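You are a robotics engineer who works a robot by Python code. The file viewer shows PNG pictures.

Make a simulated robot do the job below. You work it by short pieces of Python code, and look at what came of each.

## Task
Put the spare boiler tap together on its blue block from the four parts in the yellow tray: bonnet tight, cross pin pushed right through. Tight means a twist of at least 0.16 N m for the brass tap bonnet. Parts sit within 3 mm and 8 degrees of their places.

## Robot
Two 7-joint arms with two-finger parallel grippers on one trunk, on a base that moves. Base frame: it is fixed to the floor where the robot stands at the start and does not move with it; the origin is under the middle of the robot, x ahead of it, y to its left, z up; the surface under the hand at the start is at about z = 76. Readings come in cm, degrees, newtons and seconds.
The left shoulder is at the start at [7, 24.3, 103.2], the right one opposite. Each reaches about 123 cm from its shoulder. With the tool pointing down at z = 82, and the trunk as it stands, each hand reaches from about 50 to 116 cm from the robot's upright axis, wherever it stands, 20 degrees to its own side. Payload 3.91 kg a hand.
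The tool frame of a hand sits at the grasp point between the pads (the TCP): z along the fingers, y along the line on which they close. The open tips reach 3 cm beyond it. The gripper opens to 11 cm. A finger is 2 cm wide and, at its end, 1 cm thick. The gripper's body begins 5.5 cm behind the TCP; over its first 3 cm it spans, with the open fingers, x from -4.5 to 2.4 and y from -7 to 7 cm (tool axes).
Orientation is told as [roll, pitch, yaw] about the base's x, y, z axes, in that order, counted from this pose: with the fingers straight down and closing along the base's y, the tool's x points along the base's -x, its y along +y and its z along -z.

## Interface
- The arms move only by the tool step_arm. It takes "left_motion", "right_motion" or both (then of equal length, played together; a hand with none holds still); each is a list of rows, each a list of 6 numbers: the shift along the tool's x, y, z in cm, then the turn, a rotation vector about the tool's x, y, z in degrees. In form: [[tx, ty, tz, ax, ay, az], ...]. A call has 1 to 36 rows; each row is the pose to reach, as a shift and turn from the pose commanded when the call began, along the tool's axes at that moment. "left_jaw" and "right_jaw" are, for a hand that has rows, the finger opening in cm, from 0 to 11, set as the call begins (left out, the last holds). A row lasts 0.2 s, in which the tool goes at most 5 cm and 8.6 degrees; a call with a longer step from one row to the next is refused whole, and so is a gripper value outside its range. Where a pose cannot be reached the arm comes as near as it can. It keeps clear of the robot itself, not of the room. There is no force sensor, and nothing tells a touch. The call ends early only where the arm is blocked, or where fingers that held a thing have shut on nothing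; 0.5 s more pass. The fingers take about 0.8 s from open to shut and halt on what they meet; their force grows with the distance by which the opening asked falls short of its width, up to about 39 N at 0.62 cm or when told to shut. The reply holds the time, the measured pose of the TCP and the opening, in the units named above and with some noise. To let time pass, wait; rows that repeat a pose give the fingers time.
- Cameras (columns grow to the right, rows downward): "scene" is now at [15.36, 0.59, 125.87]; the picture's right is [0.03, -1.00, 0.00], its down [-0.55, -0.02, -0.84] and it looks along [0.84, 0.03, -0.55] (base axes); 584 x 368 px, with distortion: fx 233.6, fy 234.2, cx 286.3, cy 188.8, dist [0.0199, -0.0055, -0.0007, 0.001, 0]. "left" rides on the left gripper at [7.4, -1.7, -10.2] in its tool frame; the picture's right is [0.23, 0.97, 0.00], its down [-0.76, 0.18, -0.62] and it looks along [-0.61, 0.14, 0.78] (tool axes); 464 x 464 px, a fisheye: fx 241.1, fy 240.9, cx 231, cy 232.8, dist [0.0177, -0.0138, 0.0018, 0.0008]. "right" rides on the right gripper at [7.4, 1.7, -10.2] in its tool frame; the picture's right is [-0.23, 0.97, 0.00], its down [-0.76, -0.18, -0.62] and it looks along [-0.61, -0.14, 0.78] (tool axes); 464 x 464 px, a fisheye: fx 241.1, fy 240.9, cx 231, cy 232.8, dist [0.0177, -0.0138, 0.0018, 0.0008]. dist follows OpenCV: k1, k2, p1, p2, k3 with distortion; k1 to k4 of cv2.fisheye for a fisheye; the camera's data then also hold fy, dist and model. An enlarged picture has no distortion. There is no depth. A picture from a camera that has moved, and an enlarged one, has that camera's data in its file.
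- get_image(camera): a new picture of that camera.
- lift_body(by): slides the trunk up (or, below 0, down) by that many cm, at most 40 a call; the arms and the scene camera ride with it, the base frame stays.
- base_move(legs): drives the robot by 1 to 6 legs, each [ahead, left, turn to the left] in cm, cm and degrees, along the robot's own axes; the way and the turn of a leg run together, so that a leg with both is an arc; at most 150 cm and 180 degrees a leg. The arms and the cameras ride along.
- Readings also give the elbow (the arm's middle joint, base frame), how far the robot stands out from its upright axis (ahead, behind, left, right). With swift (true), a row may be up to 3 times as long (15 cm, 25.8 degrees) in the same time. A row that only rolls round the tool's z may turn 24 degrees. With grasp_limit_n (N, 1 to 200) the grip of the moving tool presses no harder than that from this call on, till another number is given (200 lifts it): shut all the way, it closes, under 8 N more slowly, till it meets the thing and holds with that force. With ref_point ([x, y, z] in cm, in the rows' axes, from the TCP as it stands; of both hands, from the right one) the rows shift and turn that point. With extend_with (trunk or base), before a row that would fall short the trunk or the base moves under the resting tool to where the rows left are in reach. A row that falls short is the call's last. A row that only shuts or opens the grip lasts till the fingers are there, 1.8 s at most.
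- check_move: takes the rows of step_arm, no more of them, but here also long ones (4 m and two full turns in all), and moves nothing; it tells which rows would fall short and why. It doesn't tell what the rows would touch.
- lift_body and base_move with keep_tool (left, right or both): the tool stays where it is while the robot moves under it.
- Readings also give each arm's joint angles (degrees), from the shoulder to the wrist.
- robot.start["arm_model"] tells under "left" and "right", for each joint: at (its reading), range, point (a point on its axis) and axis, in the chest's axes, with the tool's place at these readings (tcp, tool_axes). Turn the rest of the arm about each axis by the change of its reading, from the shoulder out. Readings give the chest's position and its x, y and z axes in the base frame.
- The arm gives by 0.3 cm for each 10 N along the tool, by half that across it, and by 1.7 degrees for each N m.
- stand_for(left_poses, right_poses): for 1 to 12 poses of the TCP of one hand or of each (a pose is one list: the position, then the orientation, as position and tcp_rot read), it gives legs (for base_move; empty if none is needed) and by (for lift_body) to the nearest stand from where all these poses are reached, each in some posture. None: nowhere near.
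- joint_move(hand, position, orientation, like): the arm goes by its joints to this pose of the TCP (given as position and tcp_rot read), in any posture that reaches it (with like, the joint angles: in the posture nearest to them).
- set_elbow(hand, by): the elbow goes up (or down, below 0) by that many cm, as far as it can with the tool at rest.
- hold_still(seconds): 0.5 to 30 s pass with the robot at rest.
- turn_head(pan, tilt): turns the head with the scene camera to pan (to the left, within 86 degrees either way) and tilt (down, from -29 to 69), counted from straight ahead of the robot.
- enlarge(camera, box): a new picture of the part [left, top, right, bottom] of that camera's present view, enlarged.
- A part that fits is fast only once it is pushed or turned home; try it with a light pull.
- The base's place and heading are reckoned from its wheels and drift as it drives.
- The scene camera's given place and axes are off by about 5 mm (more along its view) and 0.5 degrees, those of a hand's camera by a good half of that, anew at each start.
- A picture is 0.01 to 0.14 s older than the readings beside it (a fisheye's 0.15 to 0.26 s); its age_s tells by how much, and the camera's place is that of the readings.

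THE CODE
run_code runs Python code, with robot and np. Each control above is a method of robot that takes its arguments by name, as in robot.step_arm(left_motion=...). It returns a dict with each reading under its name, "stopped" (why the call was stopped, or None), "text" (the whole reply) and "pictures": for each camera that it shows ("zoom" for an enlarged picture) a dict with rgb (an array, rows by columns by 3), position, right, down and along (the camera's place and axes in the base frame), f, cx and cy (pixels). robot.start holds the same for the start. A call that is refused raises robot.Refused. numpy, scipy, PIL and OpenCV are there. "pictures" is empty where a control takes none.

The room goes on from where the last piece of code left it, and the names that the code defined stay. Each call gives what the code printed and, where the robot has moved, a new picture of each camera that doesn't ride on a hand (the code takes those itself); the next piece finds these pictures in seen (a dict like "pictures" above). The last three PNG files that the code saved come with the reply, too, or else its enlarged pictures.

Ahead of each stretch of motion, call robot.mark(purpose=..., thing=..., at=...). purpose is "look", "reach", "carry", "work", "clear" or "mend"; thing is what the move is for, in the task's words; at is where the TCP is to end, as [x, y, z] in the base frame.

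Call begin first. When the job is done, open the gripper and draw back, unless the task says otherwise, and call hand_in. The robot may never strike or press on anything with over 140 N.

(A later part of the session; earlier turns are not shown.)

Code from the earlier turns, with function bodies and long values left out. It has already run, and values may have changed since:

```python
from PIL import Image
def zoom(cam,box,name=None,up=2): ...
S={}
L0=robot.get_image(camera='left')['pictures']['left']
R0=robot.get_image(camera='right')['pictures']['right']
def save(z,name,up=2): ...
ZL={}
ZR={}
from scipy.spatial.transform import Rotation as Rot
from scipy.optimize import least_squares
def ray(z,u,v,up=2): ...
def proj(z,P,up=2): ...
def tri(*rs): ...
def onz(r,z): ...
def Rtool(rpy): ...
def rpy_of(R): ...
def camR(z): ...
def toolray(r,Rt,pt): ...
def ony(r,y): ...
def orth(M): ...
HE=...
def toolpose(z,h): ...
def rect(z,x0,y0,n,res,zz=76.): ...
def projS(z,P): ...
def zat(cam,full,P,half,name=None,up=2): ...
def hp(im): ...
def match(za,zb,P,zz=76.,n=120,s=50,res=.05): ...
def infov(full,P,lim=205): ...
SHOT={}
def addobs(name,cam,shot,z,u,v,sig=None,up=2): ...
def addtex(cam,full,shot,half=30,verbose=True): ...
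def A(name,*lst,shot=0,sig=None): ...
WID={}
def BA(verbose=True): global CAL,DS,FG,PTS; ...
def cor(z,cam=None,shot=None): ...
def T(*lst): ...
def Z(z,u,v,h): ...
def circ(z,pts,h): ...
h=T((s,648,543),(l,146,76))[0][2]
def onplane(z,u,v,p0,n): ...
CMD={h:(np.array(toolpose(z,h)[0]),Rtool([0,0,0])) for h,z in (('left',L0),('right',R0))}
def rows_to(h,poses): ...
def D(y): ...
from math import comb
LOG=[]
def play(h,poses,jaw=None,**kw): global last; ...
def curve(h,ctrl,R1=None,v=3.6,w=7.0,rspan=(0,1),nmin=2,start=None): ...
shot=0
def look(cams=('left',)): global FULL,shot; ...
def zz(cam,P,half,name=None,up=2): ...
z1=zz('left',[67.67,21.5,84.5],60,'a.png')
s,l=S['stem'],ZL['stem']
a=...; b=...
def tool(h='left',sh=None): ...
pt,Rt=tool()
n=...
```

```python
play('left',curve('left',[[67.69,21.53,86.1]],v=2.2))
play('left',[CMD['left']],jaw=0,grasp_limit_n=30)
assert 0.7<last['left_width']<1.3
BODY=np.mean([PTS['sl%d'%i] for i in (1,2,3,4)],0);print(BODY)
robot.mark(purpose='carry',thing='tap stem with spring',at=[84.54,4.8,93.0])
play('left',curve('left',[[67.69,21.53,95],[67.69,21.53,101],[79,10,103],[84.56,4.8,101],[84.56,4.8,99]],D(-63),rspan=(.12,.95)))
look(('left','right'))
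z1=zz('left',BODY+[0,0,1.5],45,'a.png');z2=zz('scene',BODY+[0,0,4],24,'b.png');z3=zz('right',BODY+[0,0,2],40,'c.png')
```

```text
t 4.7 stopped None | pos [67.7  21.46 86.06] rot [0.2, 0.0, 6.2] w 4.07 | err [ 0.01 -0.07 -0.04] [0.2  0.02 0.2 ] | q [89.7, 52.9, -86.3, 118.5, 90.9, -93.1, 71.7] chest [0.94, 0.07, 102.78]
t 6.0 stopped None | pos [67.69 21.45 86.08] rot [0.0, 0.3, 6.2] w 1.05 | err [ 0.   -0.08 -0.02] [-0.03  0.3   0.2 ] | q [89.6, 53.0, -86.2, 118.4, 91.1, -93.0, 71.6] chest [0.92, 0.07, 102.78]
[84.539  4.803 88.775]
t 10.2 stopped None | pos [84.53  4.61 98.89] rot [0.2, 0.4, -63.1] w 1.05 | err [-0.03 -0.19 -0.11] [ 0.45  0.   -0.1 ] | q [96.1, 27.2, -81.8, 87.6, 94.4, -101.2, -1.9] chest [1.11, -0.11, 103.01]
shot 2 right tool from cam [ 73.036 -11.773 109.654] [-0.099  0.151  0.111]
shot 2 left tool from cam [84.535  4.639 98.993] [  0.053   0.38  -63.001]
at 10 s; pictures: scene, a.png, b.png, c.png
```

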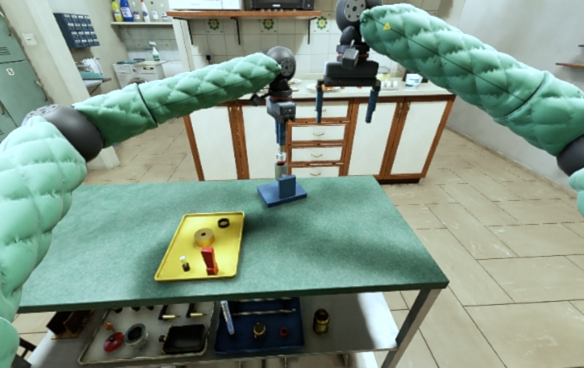

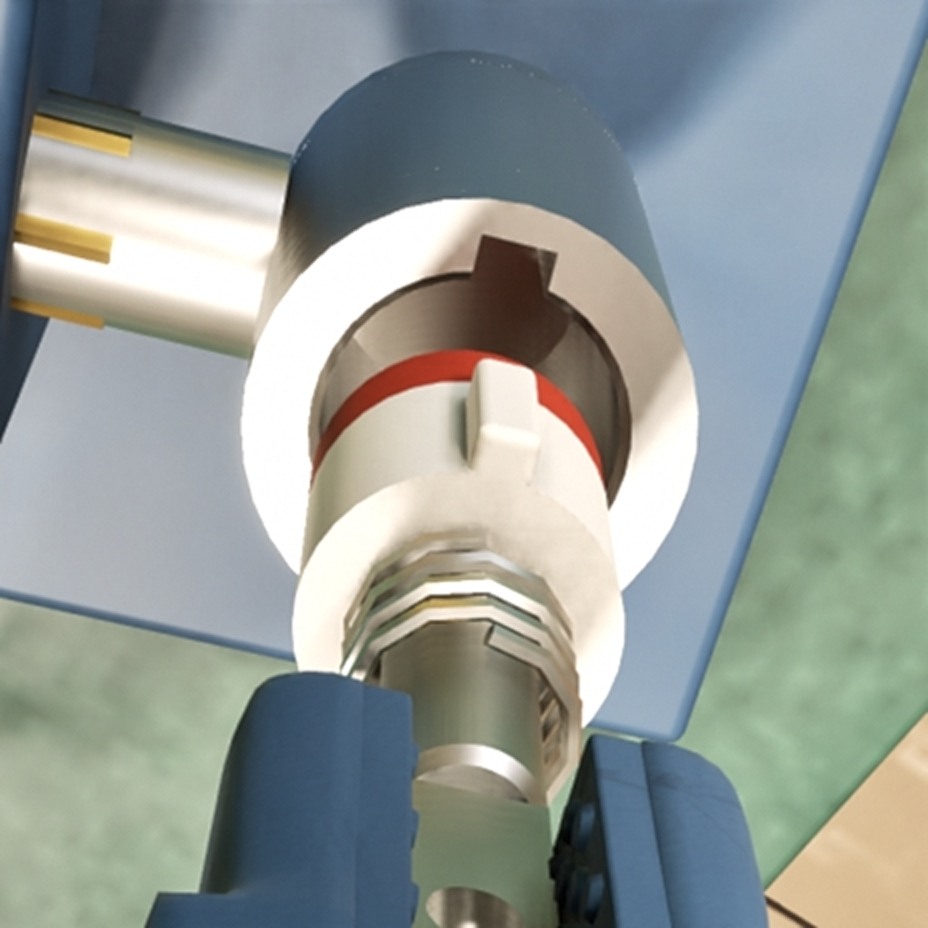

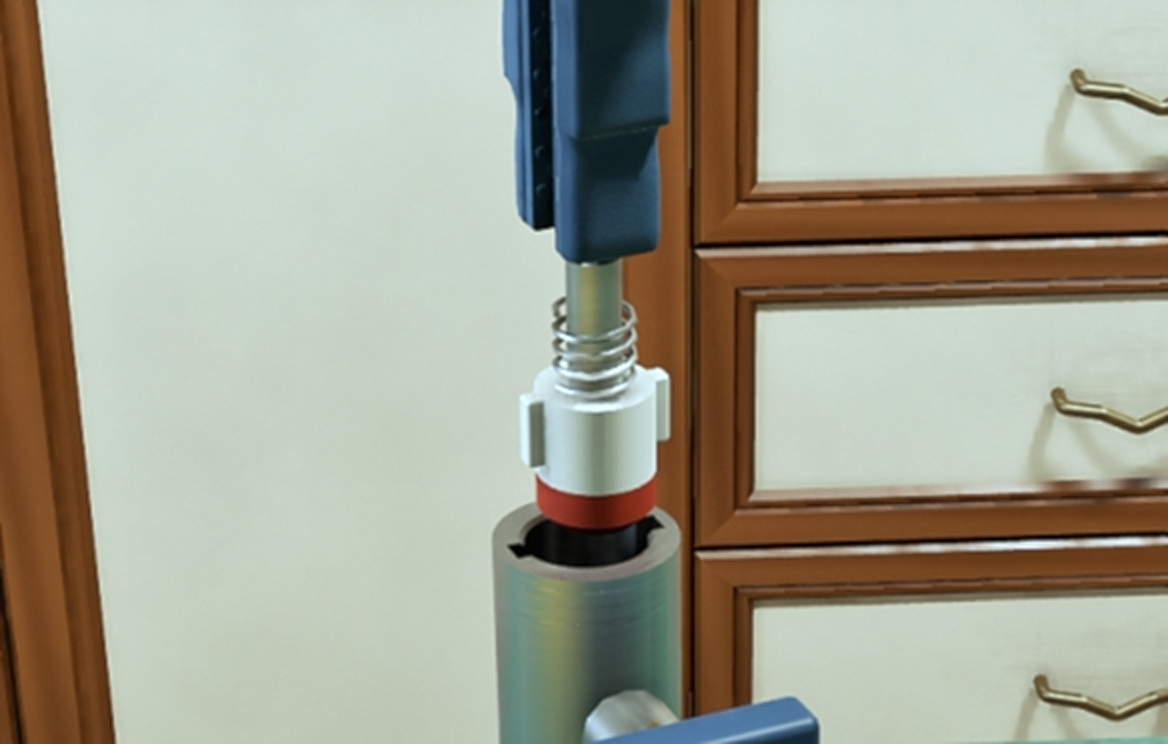

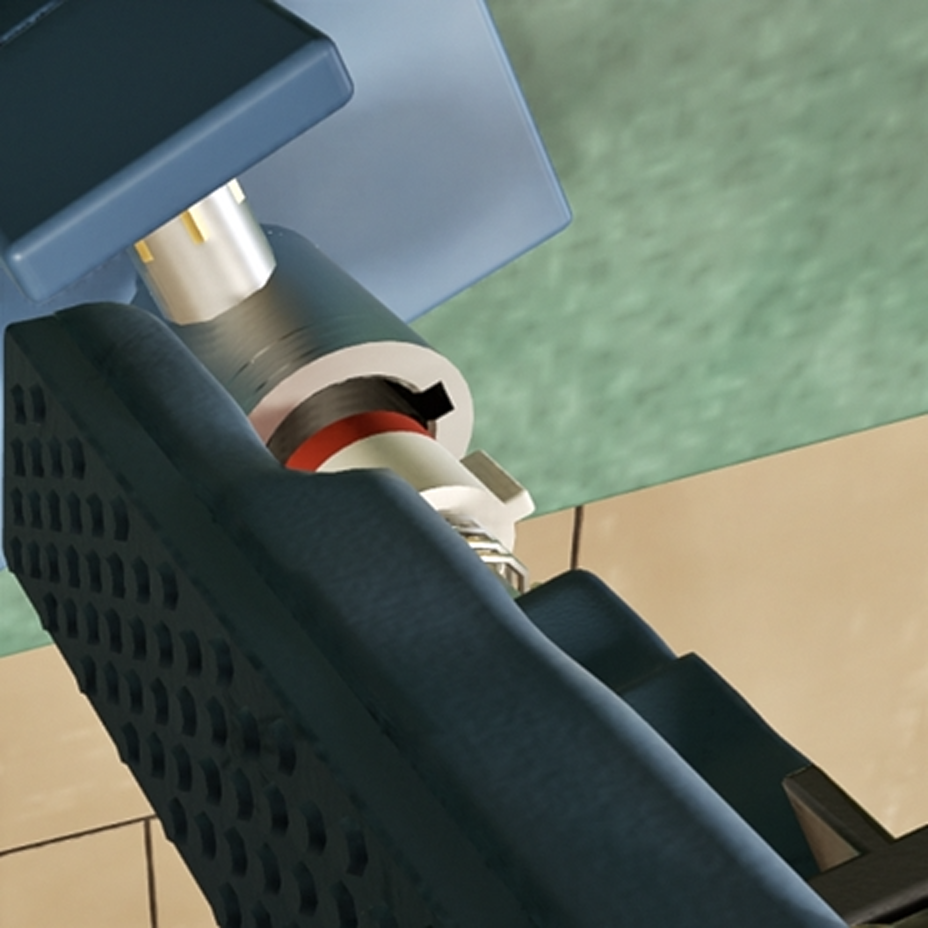

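```python
A('sl1',('left',z1,558,252),('right',z3,455,409),('scene',z2,507,547),shot=2,sig=.0008)
A('sl2',('left',z1,481,235),('right',z3,441,380),('scene',z2,519,559),shot=2,sig=.0008)
A('sl4',('scene',z2,665,527),shot=2,sig=.0008)
A('F:left:1:-1',('left',z1,412,696),shot=2,sig=.002);A('F:left:1:1',('left',z1,590,734),shot=2,sig=.002)
addtex('left',FULL['left'],2)
BA();print(DS)
BODY=np.mean([PTS['sl%d'%i] for i in (1,2,3,4)],0);print(BODY)
def fitcirc(views,x0,r=None,h=None):
    def f(x):
        rr=r or x[3];hh=h or x[2]
        return [np.linalg.norm(Z(z,*p,hh)[:2]-x[:2])-rr for z,pts in views for p in pts]+[1e-3*(x[2]-x0[2]),1e-3*(x[3]-x0[3])]
    s=least_squares(f,x0);return s.x,np.abs(s.fun).max().round(3)
print('body',fitcirc([(z1,[(241,420),(300,263),(470,198),(640,276),(699,420),(660,548),(270,530)]),(z2,[(492,540),(587,580),(680,535)]),(z3,[(380,341),(473,420),(280,385)])],[84.5,4.8,88.8,2.1]))
print('cup top',fitcirc([(z1,[(293,620),(330,528),(440,473),(570,518),(625,625),(603,700)]),(z2,[(595,413),(560,407),(630,408),(540,375)]),(z3,[(422,492),(460,485),(515,535)])],[84.5,4.8,92.5,1.3]))
print('red top',fitcirc([(z1,[(330,448),(380,400),(450,380),(560,417),(595,468)]),(z2,[(595,498),(560,493),(630,493)]),(z3,[(330,460),(400,432)])],[84.5,4.8,90.3,1.3],r=1.3))
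print('red bot',fitcirc([(z1,[(330,420),(380,372),(460,349),(560,391),(595,443)]),(z2,[(595,529),(560,524),(630,523)]),(z3,[(310,440),(380,410)])],[84.5,4.8,89.5,1.3],r=1.3))
print('rib',T((z1,480,427),(z2,529,403),(z3,526,489)),T((z1,540,439),(z2,519,396),(z3,537,510)))
print(tool())
Image.new('RGB',(8,8)).save('a.png')
```

```text
left [(2, 0.8, [-1.9, 0.34]), (5, 0.9, [-1.81, 0.35]), (7, 0.96, [-1.72, 0.4]), (8, 0.83, [-1.85, 0.55]), (9, 0.66, [-2.0, 0.44]), (17, 0.91, [-2.07, 0.48])]
cost 19.86888713929398
{'scene': array([ 0.416,  0.755, -0.705, -0.302, -0.502, -0.037]), 'left': array([-0.357, -0.138,  0.323,  0.001, -0.032,  0.016]), 'right': array([-0.007, -0.016, -0.123,  0.222,  0.034, -0.276])}
fg [ 5.556  2.988  0.962 76.076]
{'bontop': array([60.821, 25.076, 78.879]), 'pintop': array([51.08 , 26.423, 80.724]), 'sc0': array([67.294, 22.043, 85.046]), 'sc1': array([67.393, 20.979, 85.079]), 'sc2': array([68.01 , 21.034, 85.045]), 'sc3': array([67.899, 22.111, 85.056]), 'sl1': array([84.09 ,  6.565, 88.743]), 'sl2': array([83.484,  6.255, 88.76 ]), 'sl3': array([85.697,  3.382, 88.732]), 'sl4': array([85.092,  3.1  , 88.753]), 'stemtip': array([67.638, 21.536, 85.267])}
big []
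{('scene', 0): array([-0.005, -0.005, -0.005,  0.002,  0.009,  0.005]), ('left', 0): array([-0.003,  0.019, -0.042,  0.044,  0.02 ,  0.014]), ('right', 0): array([ 0.014,  0.024,  0.051,  0.038, -0.012,  0.009]), ('left', 1): array([ 0.028, -0.023, -0.003, -0.047, -0.029,  0.003]), ('left', 2): array([-0.038,  0.002,  0.009,  0.006,  0.013, -0.035]), ('right', 2): array([ 0.002, -0.018, -0.009, -0.028,  0.005, -0.014]), ('scene', 2): array([ 0.   ,  0.001,  0.001,  0.002, -0.004,  0.001])}
[84.59   4.826 88.747]
body (array([84.563,  4.84 , 88.802,  2.094]), np.float64(0.065))
cup top (array([84.607,  4.533, 92.425,  1.334]), np.float64(0.048))
red top (array([84.626,  4.587, 90.364,  1.3  ]), np.float64(0.052))
red bot (array([84.612,  4.602, 89.621,  1.3  ]), np.float64(0.024))
rib (array([83.625,  5.921, 92.442]), [0.022, 0.019, 0.028]) (array([84.045,  6.156, 92.422]), [0.029, 0.029, 0.007])
(array([84.492,  4.639, 99.   ]), array([[-0.453,  0.891, -0.002],
       [ 0.891,  0.453,  0.006],
       [ 0.007,  0.001, -1.   ]]))
at 10 s; pictures: a.png
```

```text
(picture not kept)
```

```python
for h in (86,85,84.5,84,83.5,83,82.5):
    print(h,[round(float(np.linalg.norm(Z(z1,*p,h)[:2]-BODY[:2])),2) for p in ((352,338),(378,364),(570,320),(545,360))], round(float(np.linalg.norm(Z(z1,465,50,h)[:2]-BODY[:2])),2))
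z4=zoom('left',[215,232,270,287],'a.png')
print(proj(cor(FULL['left']),BODY,up=1))
```

```text
86 [1.14, 0.91, 1.1, 0.86] 2.71
85 [1.2, 1.05, 1.15, 1.04] 2.51
84.5 [1.26, 1.15, 1.21, 1.15] 2.41
84 [1.34, 1.27, 1.29, 1.28] 2.3
83.5 [1.43, 1.4, 1.38, 1.42] 2.2
83 [1.53, 1.53, 1.48, 1.56] 2.1
82.5 [1.64, 1.67, 1.59, 1.71] 2.0
[[236.58  155.826]]
at 10 s; pictures: a.png
```

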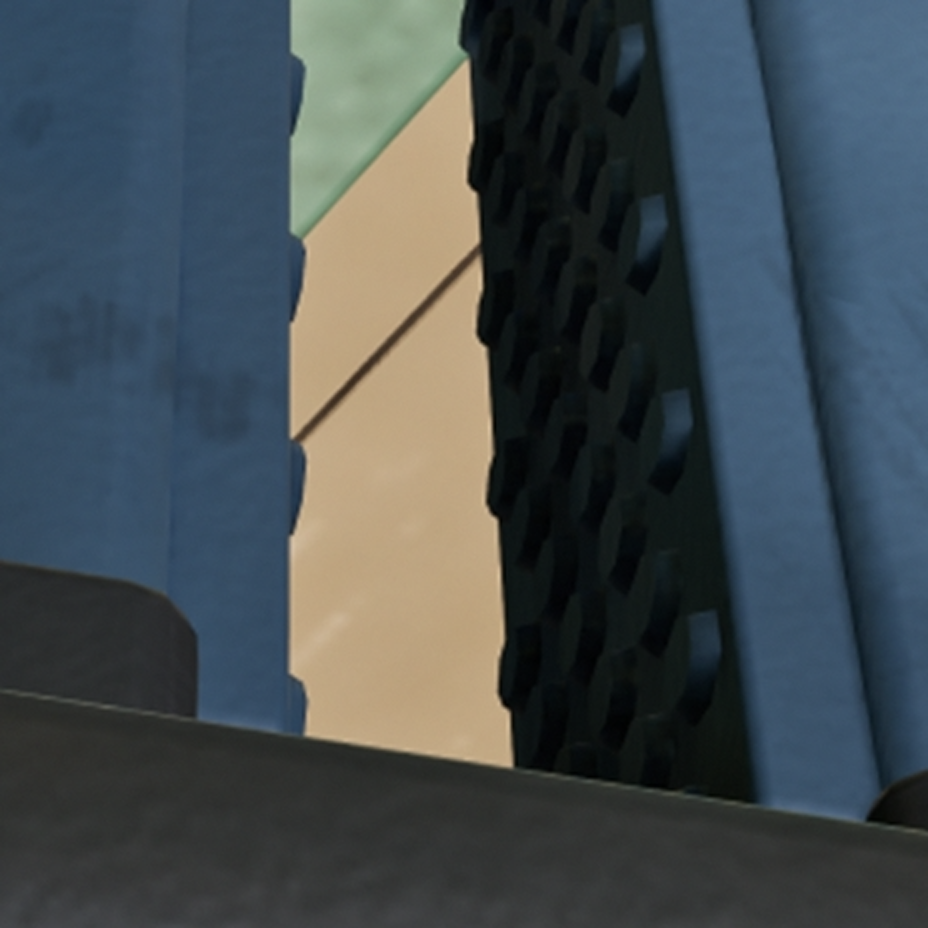

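```python
x,y=84.56-.035,4.8+.26;R=D(-63.3)
play('left',[([x,y,z],R) for z in (98.9,98.65,98.25,97.75,97.2,96.7,96.2)])
assert LOG[-1][1][0][2]<.2
play('left',[([x,y,z],R) for z in (95.6,94.9,94.2,93.6,93.2,92.9)])
look(('left',))
z1=zz('left',BODY+[0,0,0],50,'a.png');z2=zz('scene',BODY+[0,0,2],24,'b.png')
```

```text
t 12.0 stopped None | pos [84.47  4.96 96.23] rot [0.0, 0.1, -62.9] w 1.03 | err [-0.06 -0.1   0.03] [0.09 0.05 0.4 ] | q [94.3, 28.0, -82.1, 88.6, 93.0, -99.8, -1.9] chest [1.1, -0.12, 103.01]
t 13.4 stopped None | pos [84.42  5.01 93.32] rot [0.4, 0.1, -63.0] w 1.03 | err [-0.11 -0.05  0.42] [ 0.27 -0.31  0.3 ] | q [92.8, 28.2, -83.3, 89.5, 91.4, -97.9, -1.6] chest [1.1, -0.18, 103.06]
shot 3 left tool from cam [84.32   4.92  93.301] [  0.405   0.323 -62.856]
at 13 s; pictures: scene, a.png, b.png
```

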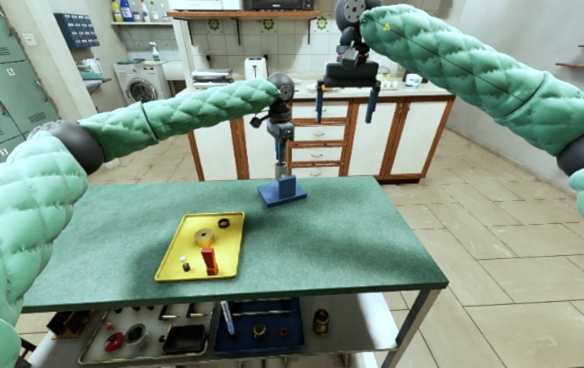

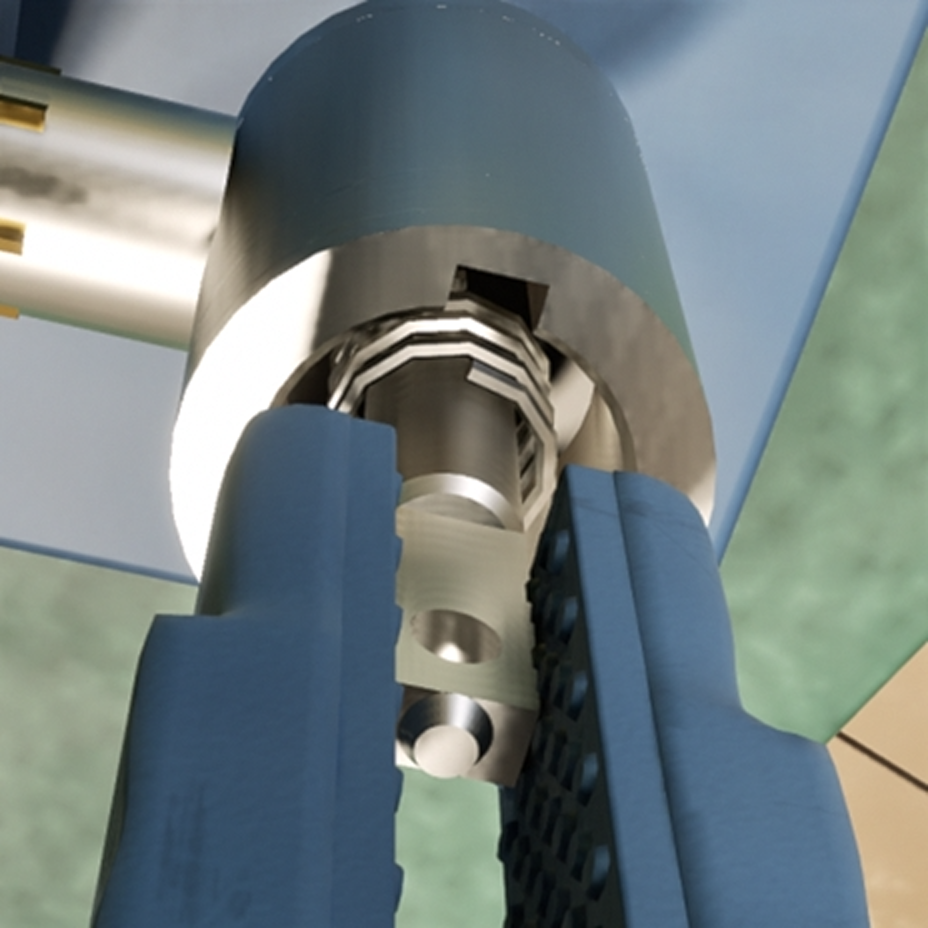

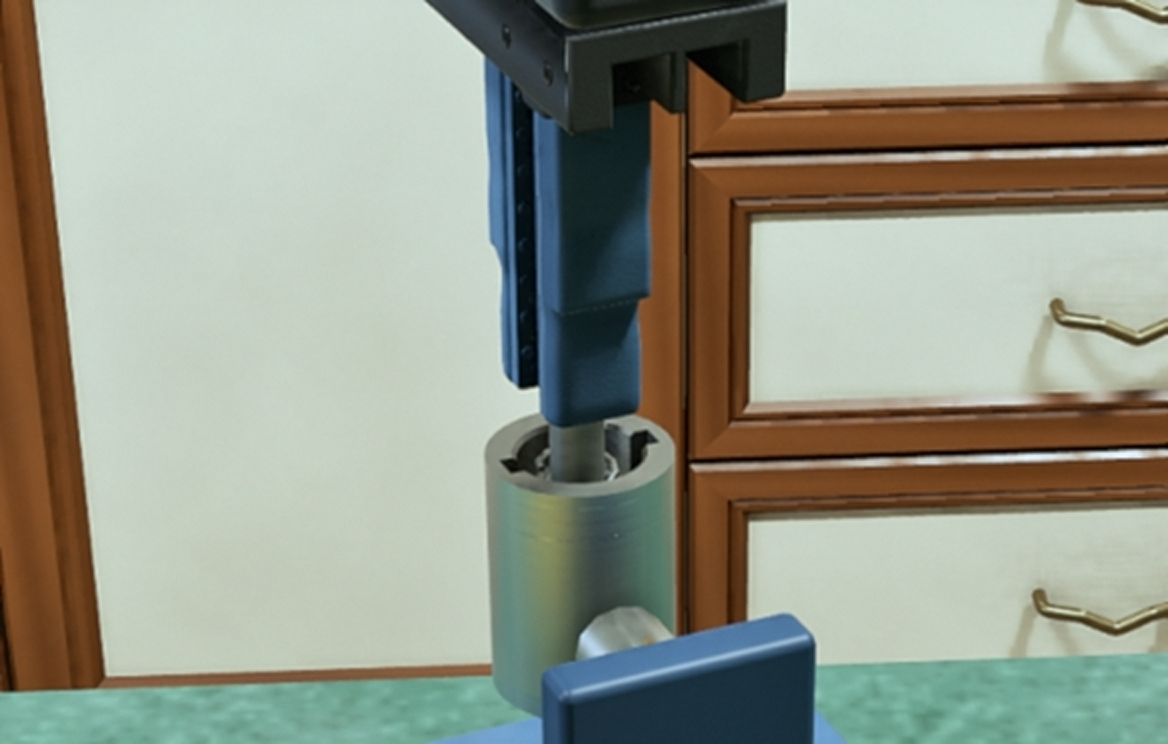

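```python
print('wall top',T((S['body'],548,602),(ZL['body'],315,265),(ZR['body'],435,52)),T((S['body'],516,567),(ZL['body'],360,316),(ZR['body'],470,130)))
robot.mark(purpose='clear',thing='tap stem with spring',at=[x,y,98])
play('left',[CMD['left']],jaw=8,grasp_limit_n=200)
robot.mark(purpose='reach',thing='brass tap bonnet',at=[60.83,25.1,80.0])
bx,by=60.85,25.13
play('left',curve('left',[[x,y,101],[x,y,104],[bx,by,99],[bx,by,90],[bx,by,80.05]],D(20),rspan=(.08,.9)))
look(('left','right'))
z1=zz('left',PTS['bontop'],80,'a.png');z2=zz('scene',BODY+[0,0,2],16,'b.png');z3=zz('right',BODY+[0,0,2],30,'c.png')
```

```text
wall top (array([78.069,  4.78 , 86.418]), [0.038, 0.034, 0.056]) (array([79.022,  5.238, 86.426]), [0.026, 0.061, 0.043])
t 14.4 stopped None | pos [84.46  4.94 92.7 ] rot [0.0, 0.1, -63.5] w 7.98 | err [-0.07 -0.12 -0.2 ] [ 0.09  0.04 -0.2 ] | q [92.5, 28.3, -83.2, 89.5, 91.6, -97.8, -2.0] chest [1.13, -0.19, 103.04]
t 19.1 stopped None | pos [60.63 24.96 79.94] rot [-0.1, -0.1, 19.9] w 7.98 | err [-0.22 -0.17 -0.11] [-0.06 -0.13 -0.1 ] | q [85.7, 60.4, -89.3, 127.5, 85.9, -88.5, 86.9] chest [0.88, 0.25, 103.04]
shot 4 right tool from cam [ 73.088 -11.634 109.699] [-0.094  0.182  0.023]
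shot 4 left tool from cam [60.761 24.937 79.942] [-0.181  0.018 19.791]
at 19 s; pictures: scene, a.png, b.png, c.png
```

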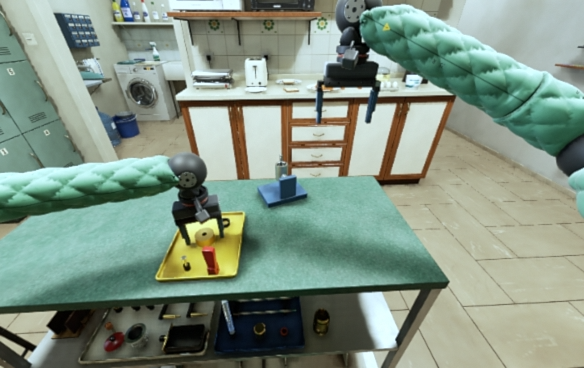

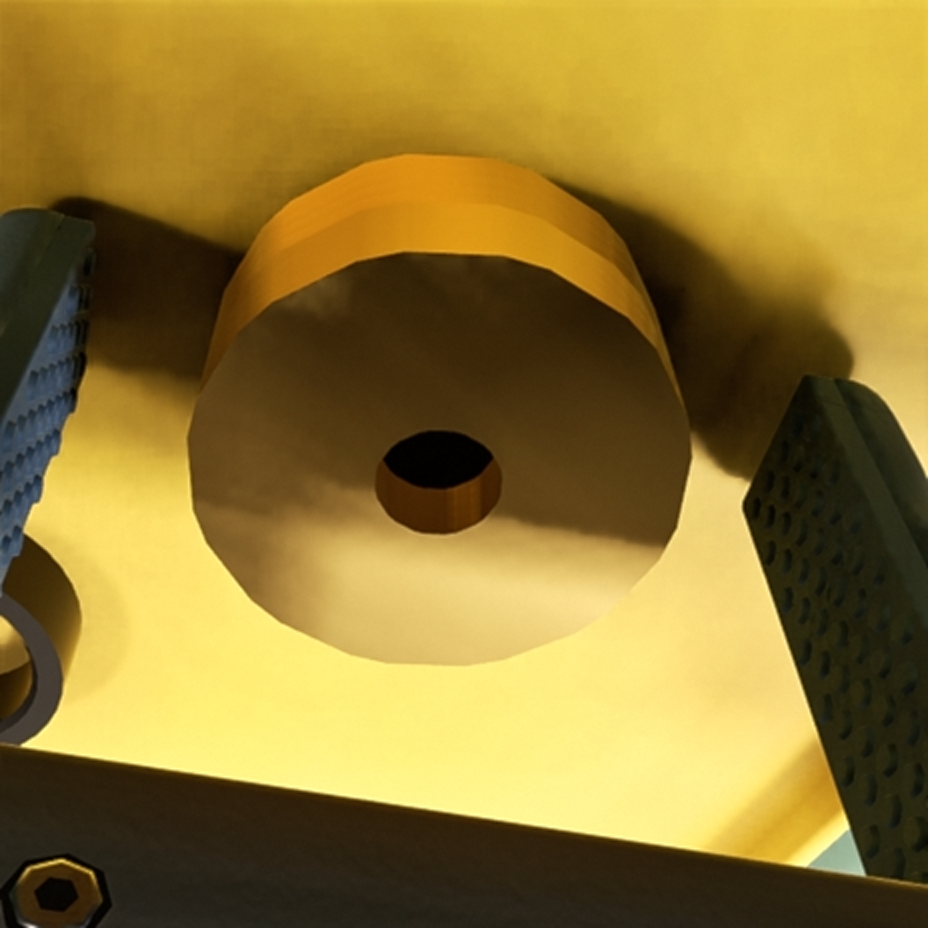

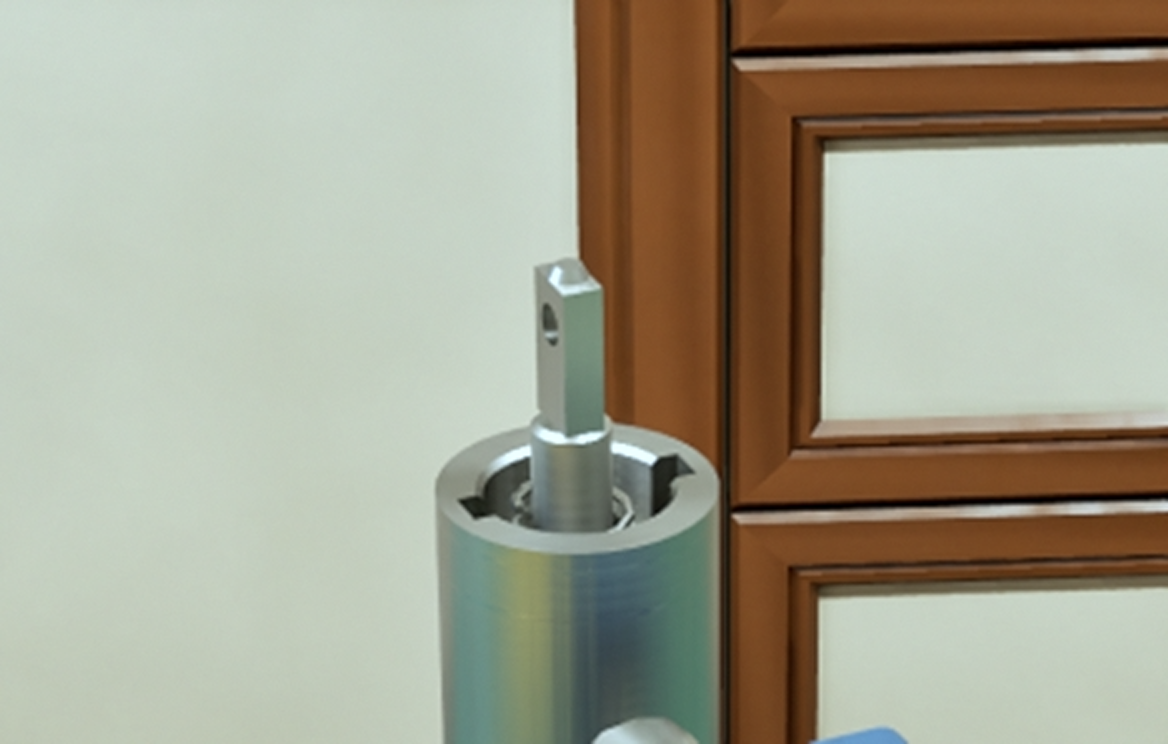

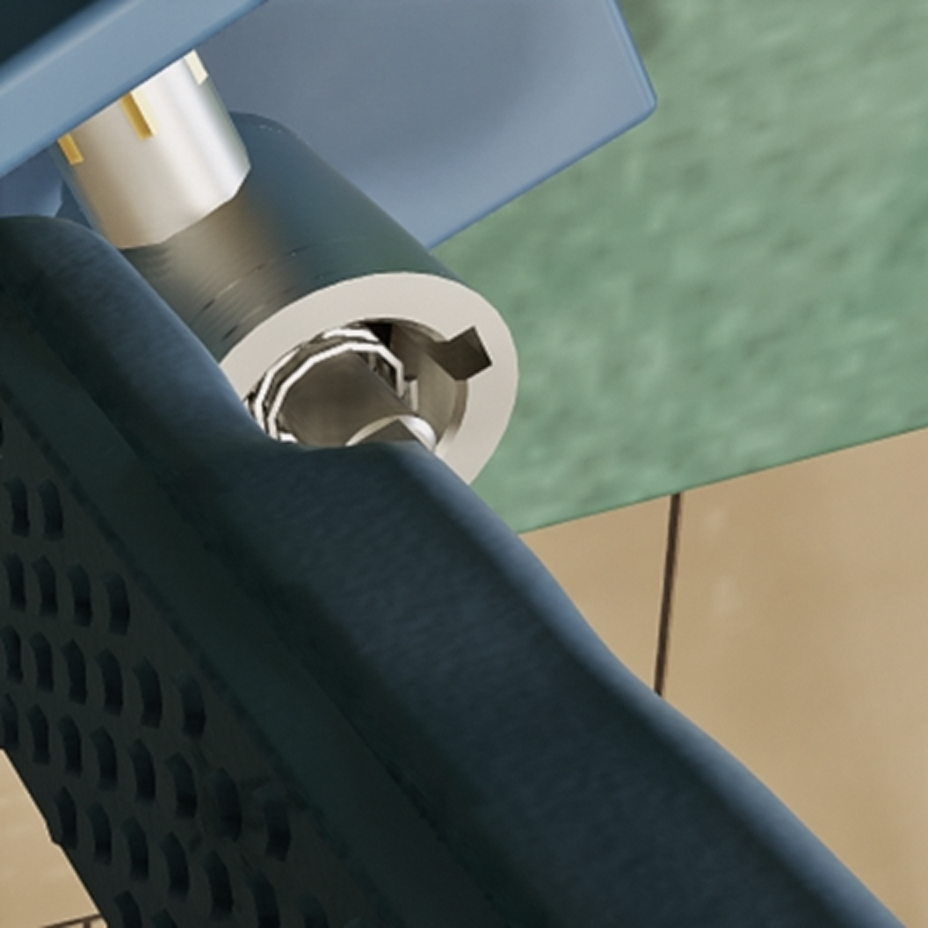

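```python
S['seated']=z2
pt,Rt=toolpose(FULL['left'],'left')
c,e=fitcirc([(z1,[(375,487),(440,430),(502,482),(440,534)])],[60.8,25,78.88,.67],h=78.88);print(c,e,Rt.T@(c[:3]-pt))
c,e=fitcirc([(z1,[(187,440),(404,252),(502,255),(692,457),(678,526),(468,666),(387,662),(250,601),(192,508)])],[60.8,25,78.88,2.67],h=78.88);print(c,e,Rt.T@(c[:3]-pt))
print('bottom',fitcirc([(z1,[(407,153),(492,156),(324,178),(600,213)])],[60.8,25,76.4,2.67],r=c[3],h=76.4))
print('hole bottom',[ (h,fitcirc([(z1,[(384,458),(410,481),(440,489),(470,481),(494,458)])],[60.8,25,h,.67],r=.675,h=h)) for h in (77.6,77.8)])
print('tip',Z(z2,568,264,92.5),'body',Z(z2,577,487,88.75))
```

```text
[60.957 24.952 78.88   0.663] 0.001 [-0.19  -0.049  1.062]
[60.961 24.953 78.88   2.626] 0.022 [-0.194 -0.049  1.062]
bottom (array([60.973, 24.964, 76.4  ,  2.67 ]), np.float64(0.007))
hole bottom [(77.6, (array([61.185, 25.137, 77.6  ,  0.67 ]), np.float64(0.013))), (77.8, (array([61.066, 25.055, 77.8  ,  0.67 ]), np.float64(0.011)))]
tip [84.279  4.882 92.5  ] body [84.6   4.83 88.75]
at 19 s; pictures: none, as the robot has not moved
```

```python
p,R=CMD['left'];p=p+R@np.array([-.19,-.05,0])
play('left',[(p,R)]*5,jaw=0,grasp_limit_n=20)
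if last['left_width']>5.5: play('left',[(p,R)],jaw=0)
assert 4.8<last['left_width']<5.5
robot.mark(purpose='carry',thing='brass tap bonnet',at=[84.58,4.83,91.3])
play('left',curve('left',[p+[0,0,10],p+[0,0,19],[76,16,101],[83.2,7.4,99]],D(100),rspan=(.05,1)))
look(('left','right'))
z1=zz('left',BODY+[0,0,2],40,'a.png');z2=zz('scene',BODY+[0,1,5],24,'b.png');pt,Rt=toolpose(FULL['left'],'left');z3=zz('left',pt+Rt@[0,0,1.06],80,'c.png')
```

```text
t 20.6 stopped None | pos [60.95 25.12 79.82] rot [0.0, 0.2, 20.0] w 5.23 | err [-0.1  -0.03 -0.23] [-0.07  0.19 -0.  ] | q [85.6, 60.3, -89.3, 127.0, 86.1, -88.7, 86.6] chest [0.88, 0.25, 103.04]
t 21.9 stopped stopped in row 5 (left hand): the held thing left the tool; the commanded pose is now the measured one | pos [62.37 24.2  91.06] rot [0.2, 0.1, 31.4] w 3.74 | err [-20.83  16.8   -7.94] [ -0.01   0.24 -68.6 ] | q [93.1, 58.3, -84.2, 124.8, 95.7, -95.9, 98.2] chest [0.96, 0.04, 103.05]
shot 5 right tool from cam [ 73.035 -11.586 109.681] [-0.193  0.196 -0.015]
shot 5 left tool from cam [62.486 24.121 91.164] [ 0.032  0.364 31.287]
at 23 s; pictures: scene, a.png, b.png, c.png
```

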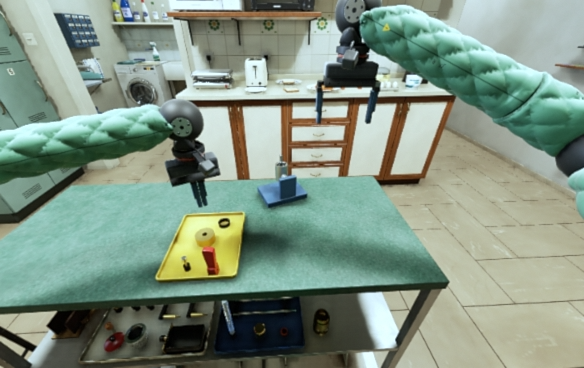

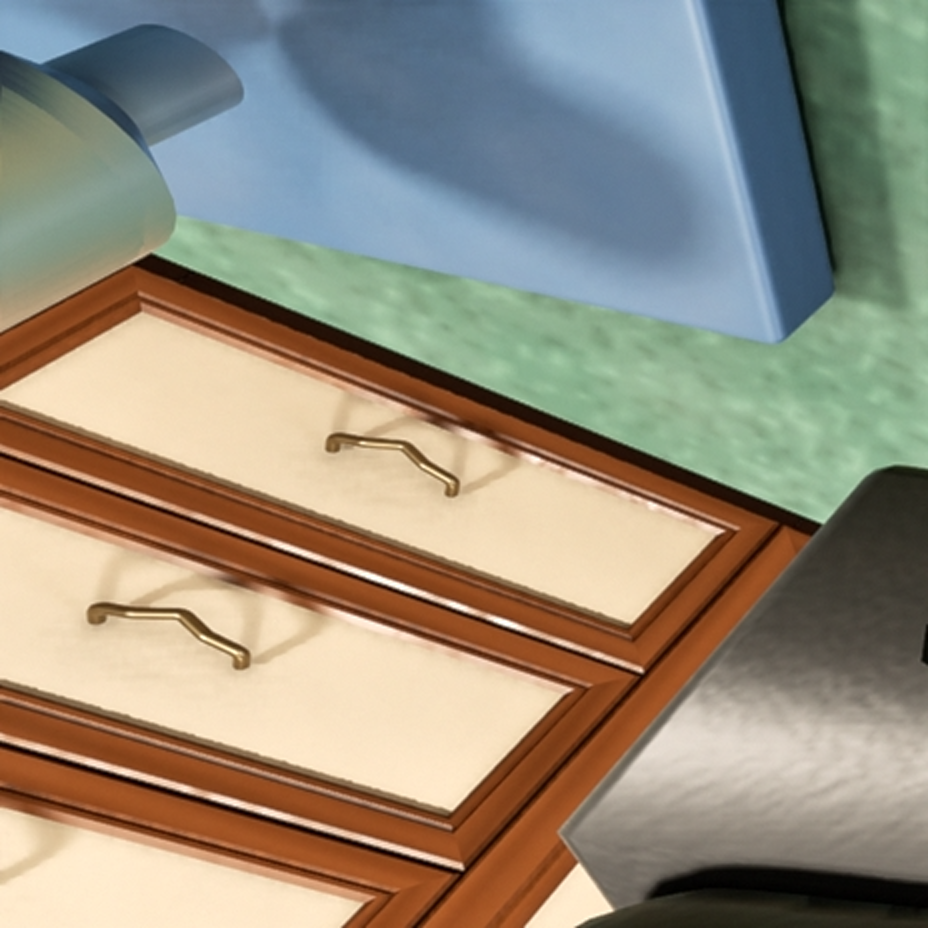

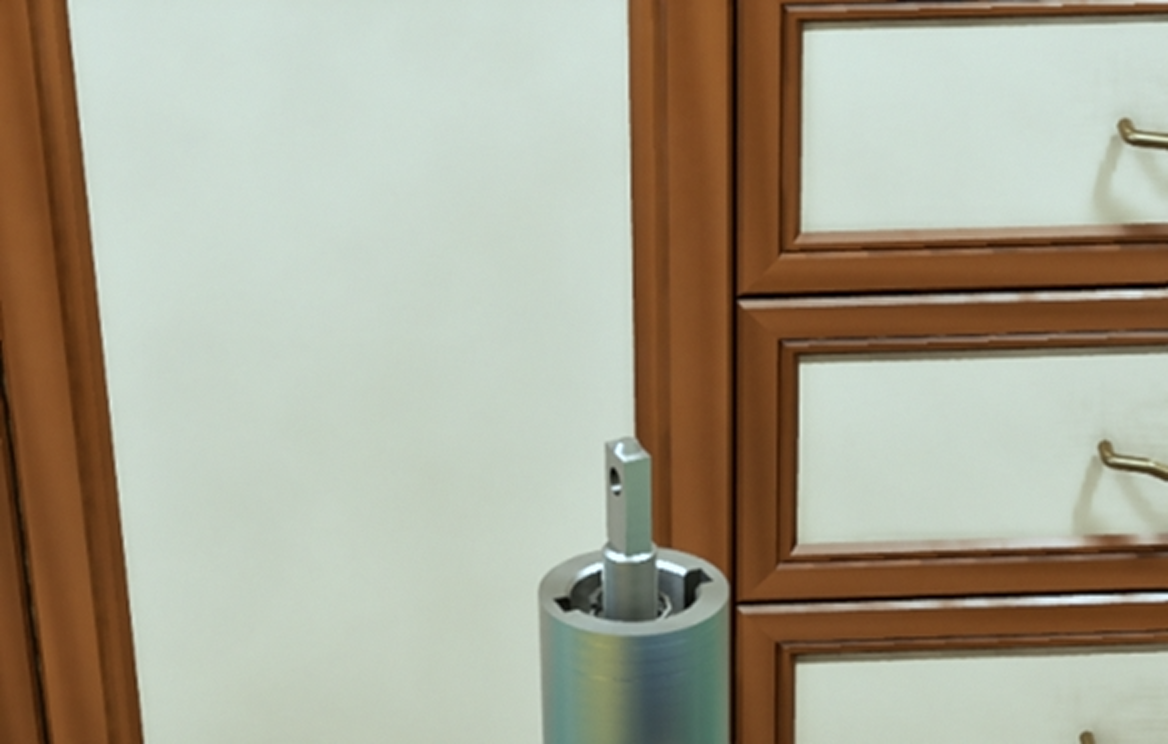

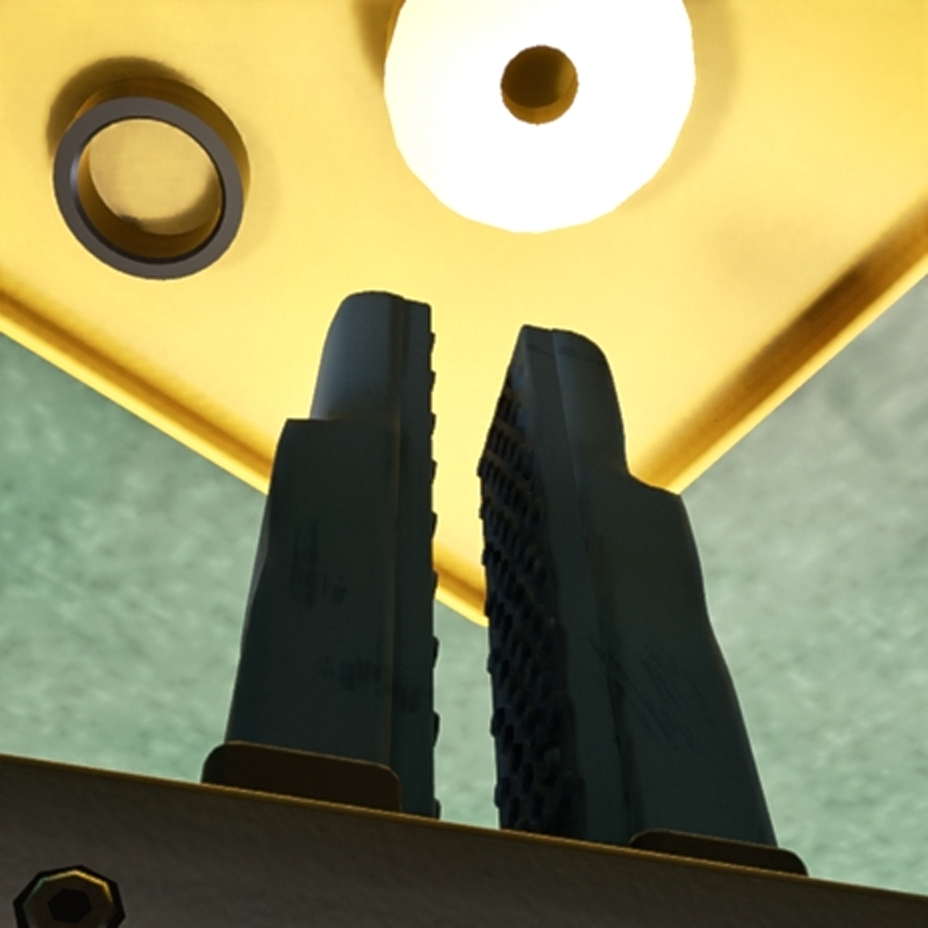

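```python
print(last['text'])
z1=zz('left',PTS['bontop'],36,'a.png');z2=zoom('scene',[180,220,230,254],'b.png');z2['cam']='scene';z2['shot']=shot
z3=zoom('scene',[150,190,260,290],'c.png');z3['cam']='scene';z3['shot']=shot
```

```text
time_s: 21.9
left_position: [62.37, 24.2, 91.06]
left_tcp_rot: [0.2, 0.1, 31.4]
left_width: 3.74
left_joint angles: [93.1, 58.3, -84.2, 124.8, 95.7, -95.9, 98.2]
left_elbow: [38.54, 68.26, 105.14]
right_position: [73.01, -11.62, 109.55]
right_tcp_rot: [-0.1, 0.2, 0.0]
right_width: 10.98
right_joint angles: [94.8, 35.5, -67.1, 102.3, -80.4, 114.0, -110.5]
right_elbow: [52.57, -52.83, 108.33]
left joints allow a turn about the tool's z of: [270.0, -70.0]
trunk travel left (down, up): [-47.6, 46.4]
robot x, y, heading: [0.09, 0.04, -0.0]
stands out: [79.0, 27.0, 76.5, 62.1]
chest position: [0.96, 0.04, 103.05]
chest axes: [[1.0, 0.0002, -0.0097], [-0.0002, 1.0, -0.0008], [0.0097, 0.0008, 1.0]]
head pan, tilt: [2.0, 32.8]
stopped in row 5 (left hand): the held thing left the tool; the commanded pose is now the measured one
at 23 s; pictures: a.png, b.png, c.png
```

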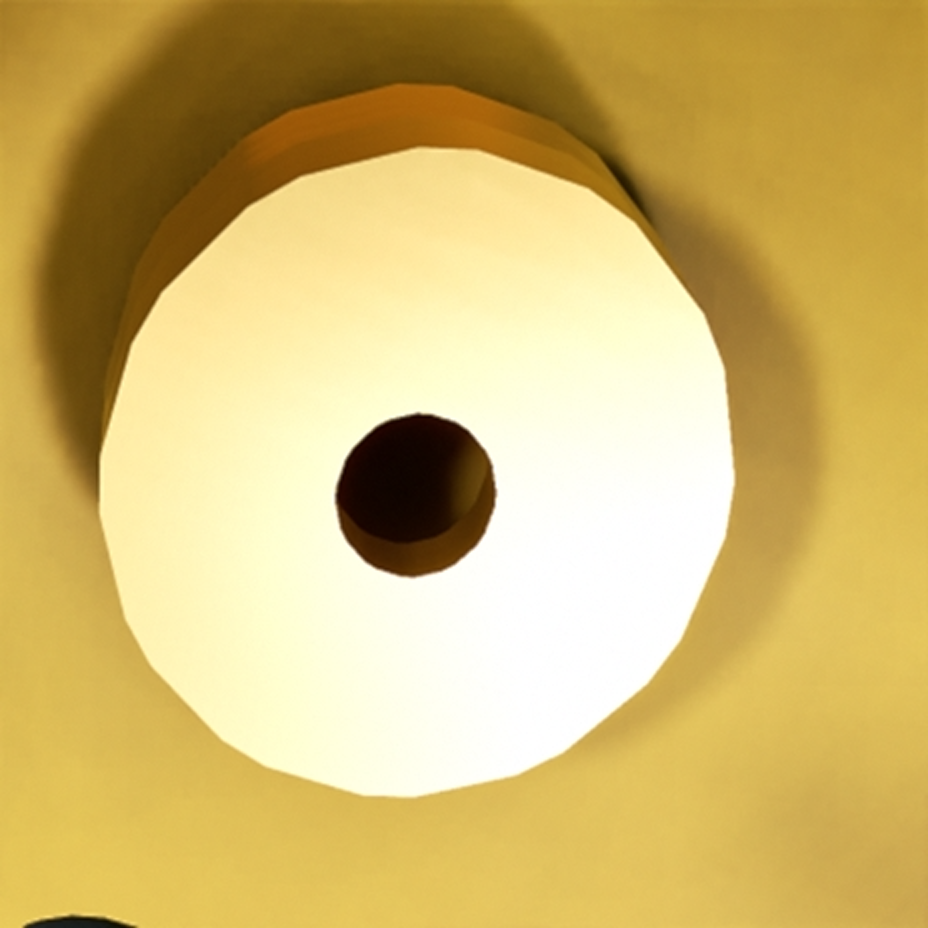

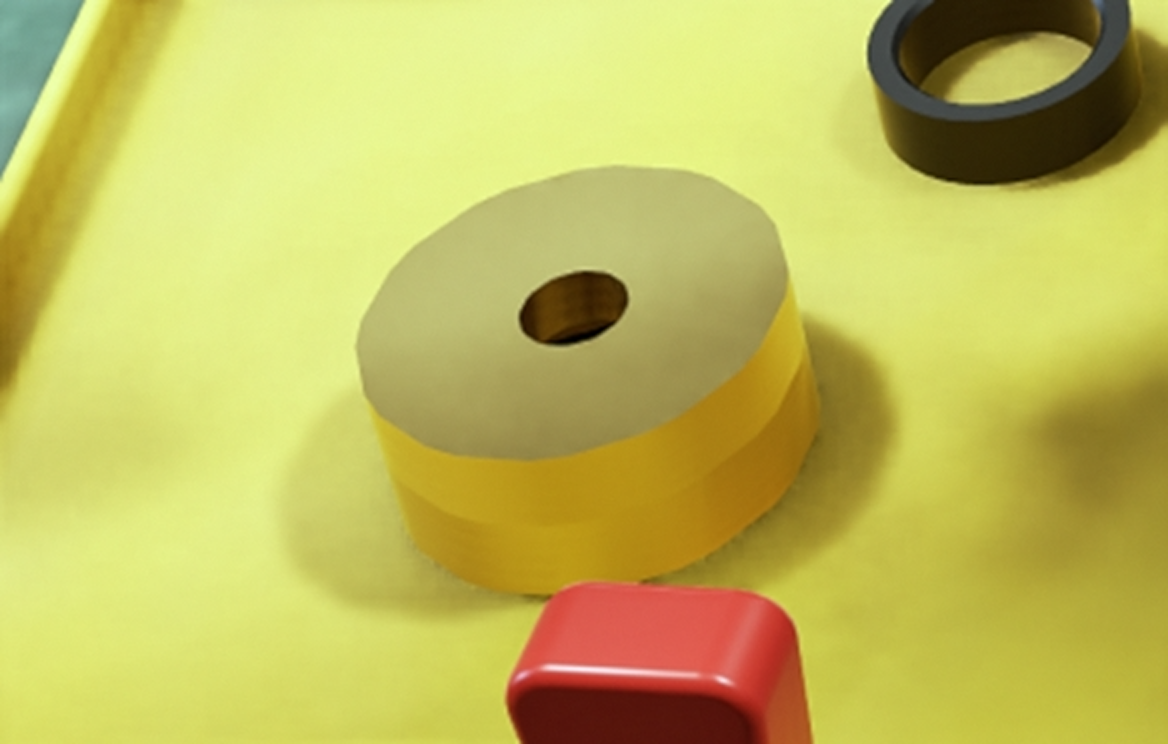

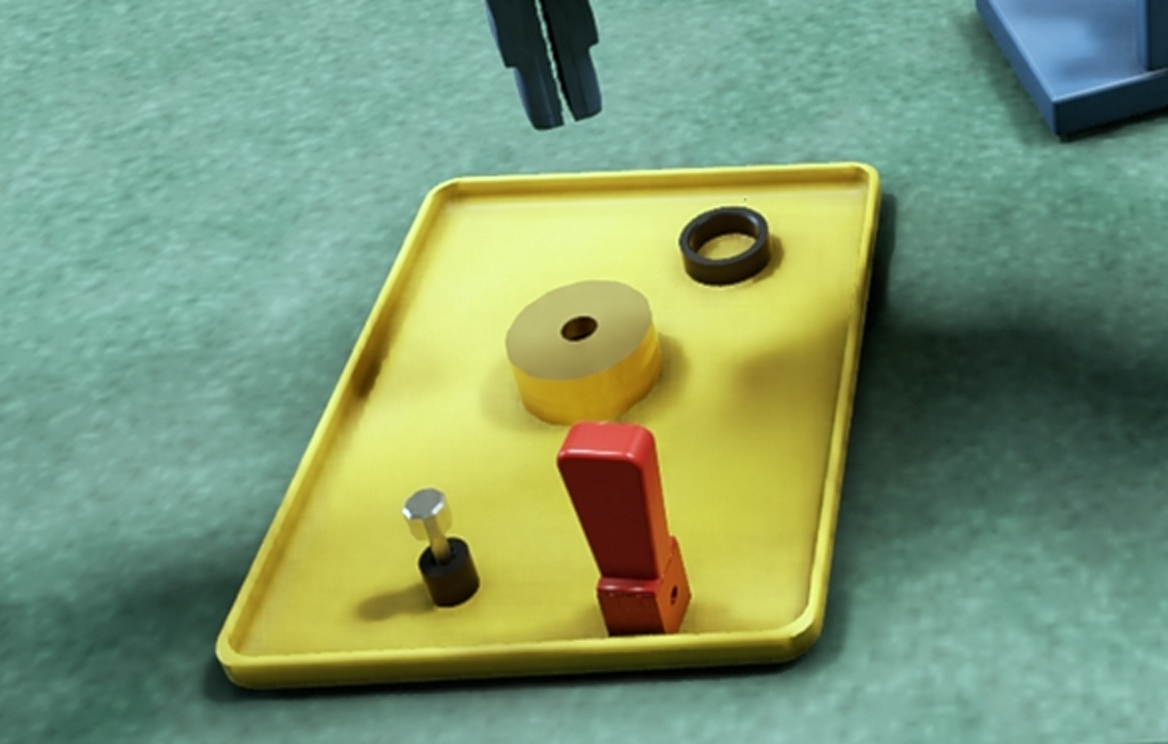

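```python
V=[(420,147),(478,150),(589,188),(635,221),(704,315),(724,370),(735,481),(726,538),(681,641),(647,684),(564,752),(518,775),(415,797),(364,795),(266,767),(222,740),(151,665),(125,618),(99,513),(100,458),(131,345),(161,293),(246,210),(301,176)]
c,e=fitcirc([(z1,V)],[60.8,25,78.88,2.67],h=78.88);print(c,e)
P=np.array([Z(z1,*v,78.88) for v in V])-c[:3]
print(np.sort(np.degrees(np.arctan2(P[:,1],P[:,0]))%360).round(1)); print(np.hypot(P[:,0],P[:,1]).round(2))
import glob,os
print(sorted(glob.glob('*.png'))[-22:])
for z,vs in ((S['bon'],[(355,355),(371,308),(789,272),(777,214),(683,172),(443,461),(557,463),(690,417)]),(z2,[(356,347),(362,389),(776,222),(617,165),(525,461)])):
    cc,_=fitcirc([(z,vs)],[60.8,25,78.88,2.67],h=78.88)
    P=np.array([Z(z,*v,78.88) for v in vs])-cc[:3];print(cc,(np.degrees(np.arctan2(P[:,1],P[:,0]))%30).round(1))
BON=c[:3]
```

```text
[60.872 24.998 78.88   2.643] 0.013
[  7.3  17.4  37.5  47.5  67.8  77.4  97.3 107.1 127.1 137.3 156.9 167.1 187.4 197.2 217.3 227.  247.4 258.  277.6 287.6 307.7 317.4 337.1 347.2]
[2.64 2.64 2.65 2.65 2.64 2.64 2.65 2.65 2.65 2.64 2.64 2.64 2.64 2.64 2.64 2.64 2.64 2.64 2.65 2.65 2.65 2.65 2.63 2.64]
['a.png', 'b.png', 'c.png']
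[60.839 25.063 78.88   2.673] [18.6  0.7 18.2 12.8 18.2 13.1 13.6 19.1]
[60.921 25.017 78.88   2.651] [17.3  4.5  8.1  7.   5.8]
at 23 s; pictures: none, as the robot has not moved
```

```python
CMD['left']=(np.array([62.43,24.16,91.11]),Rtool([.1,.23,31.35]))
robot.mark(purpose='mend',thing='brass tap bonnet',at=[60.9,25.0,79.8])
play('left',curve('left',[[60.92,25.0,87],[60.92,25.0,79.85]],D(27.3),v=1.6),jaw=8,grasp_limit_n=200)
look(('left',))
z1=zz('left',BON,80,'a.png')
```

```text
t 25.6 stopped None | pos [60.84 25.02 79.75] rot [0.2, -0.2, 27.3] w 8.03 | err [-0.08  0.02 -0.1 ] [ 0.27 -0.09  0.  ] | q [85.8, 60.3, -89.2, 127.2, 86.0, -88.9, 94.3] chest [0.85, 0.14, 102.64]
shot 6 left tool from cam [60.852 25.001 79.947] [-0.035  0.013 27.29 ]
at 26 s; pictures: scene, a.png
```

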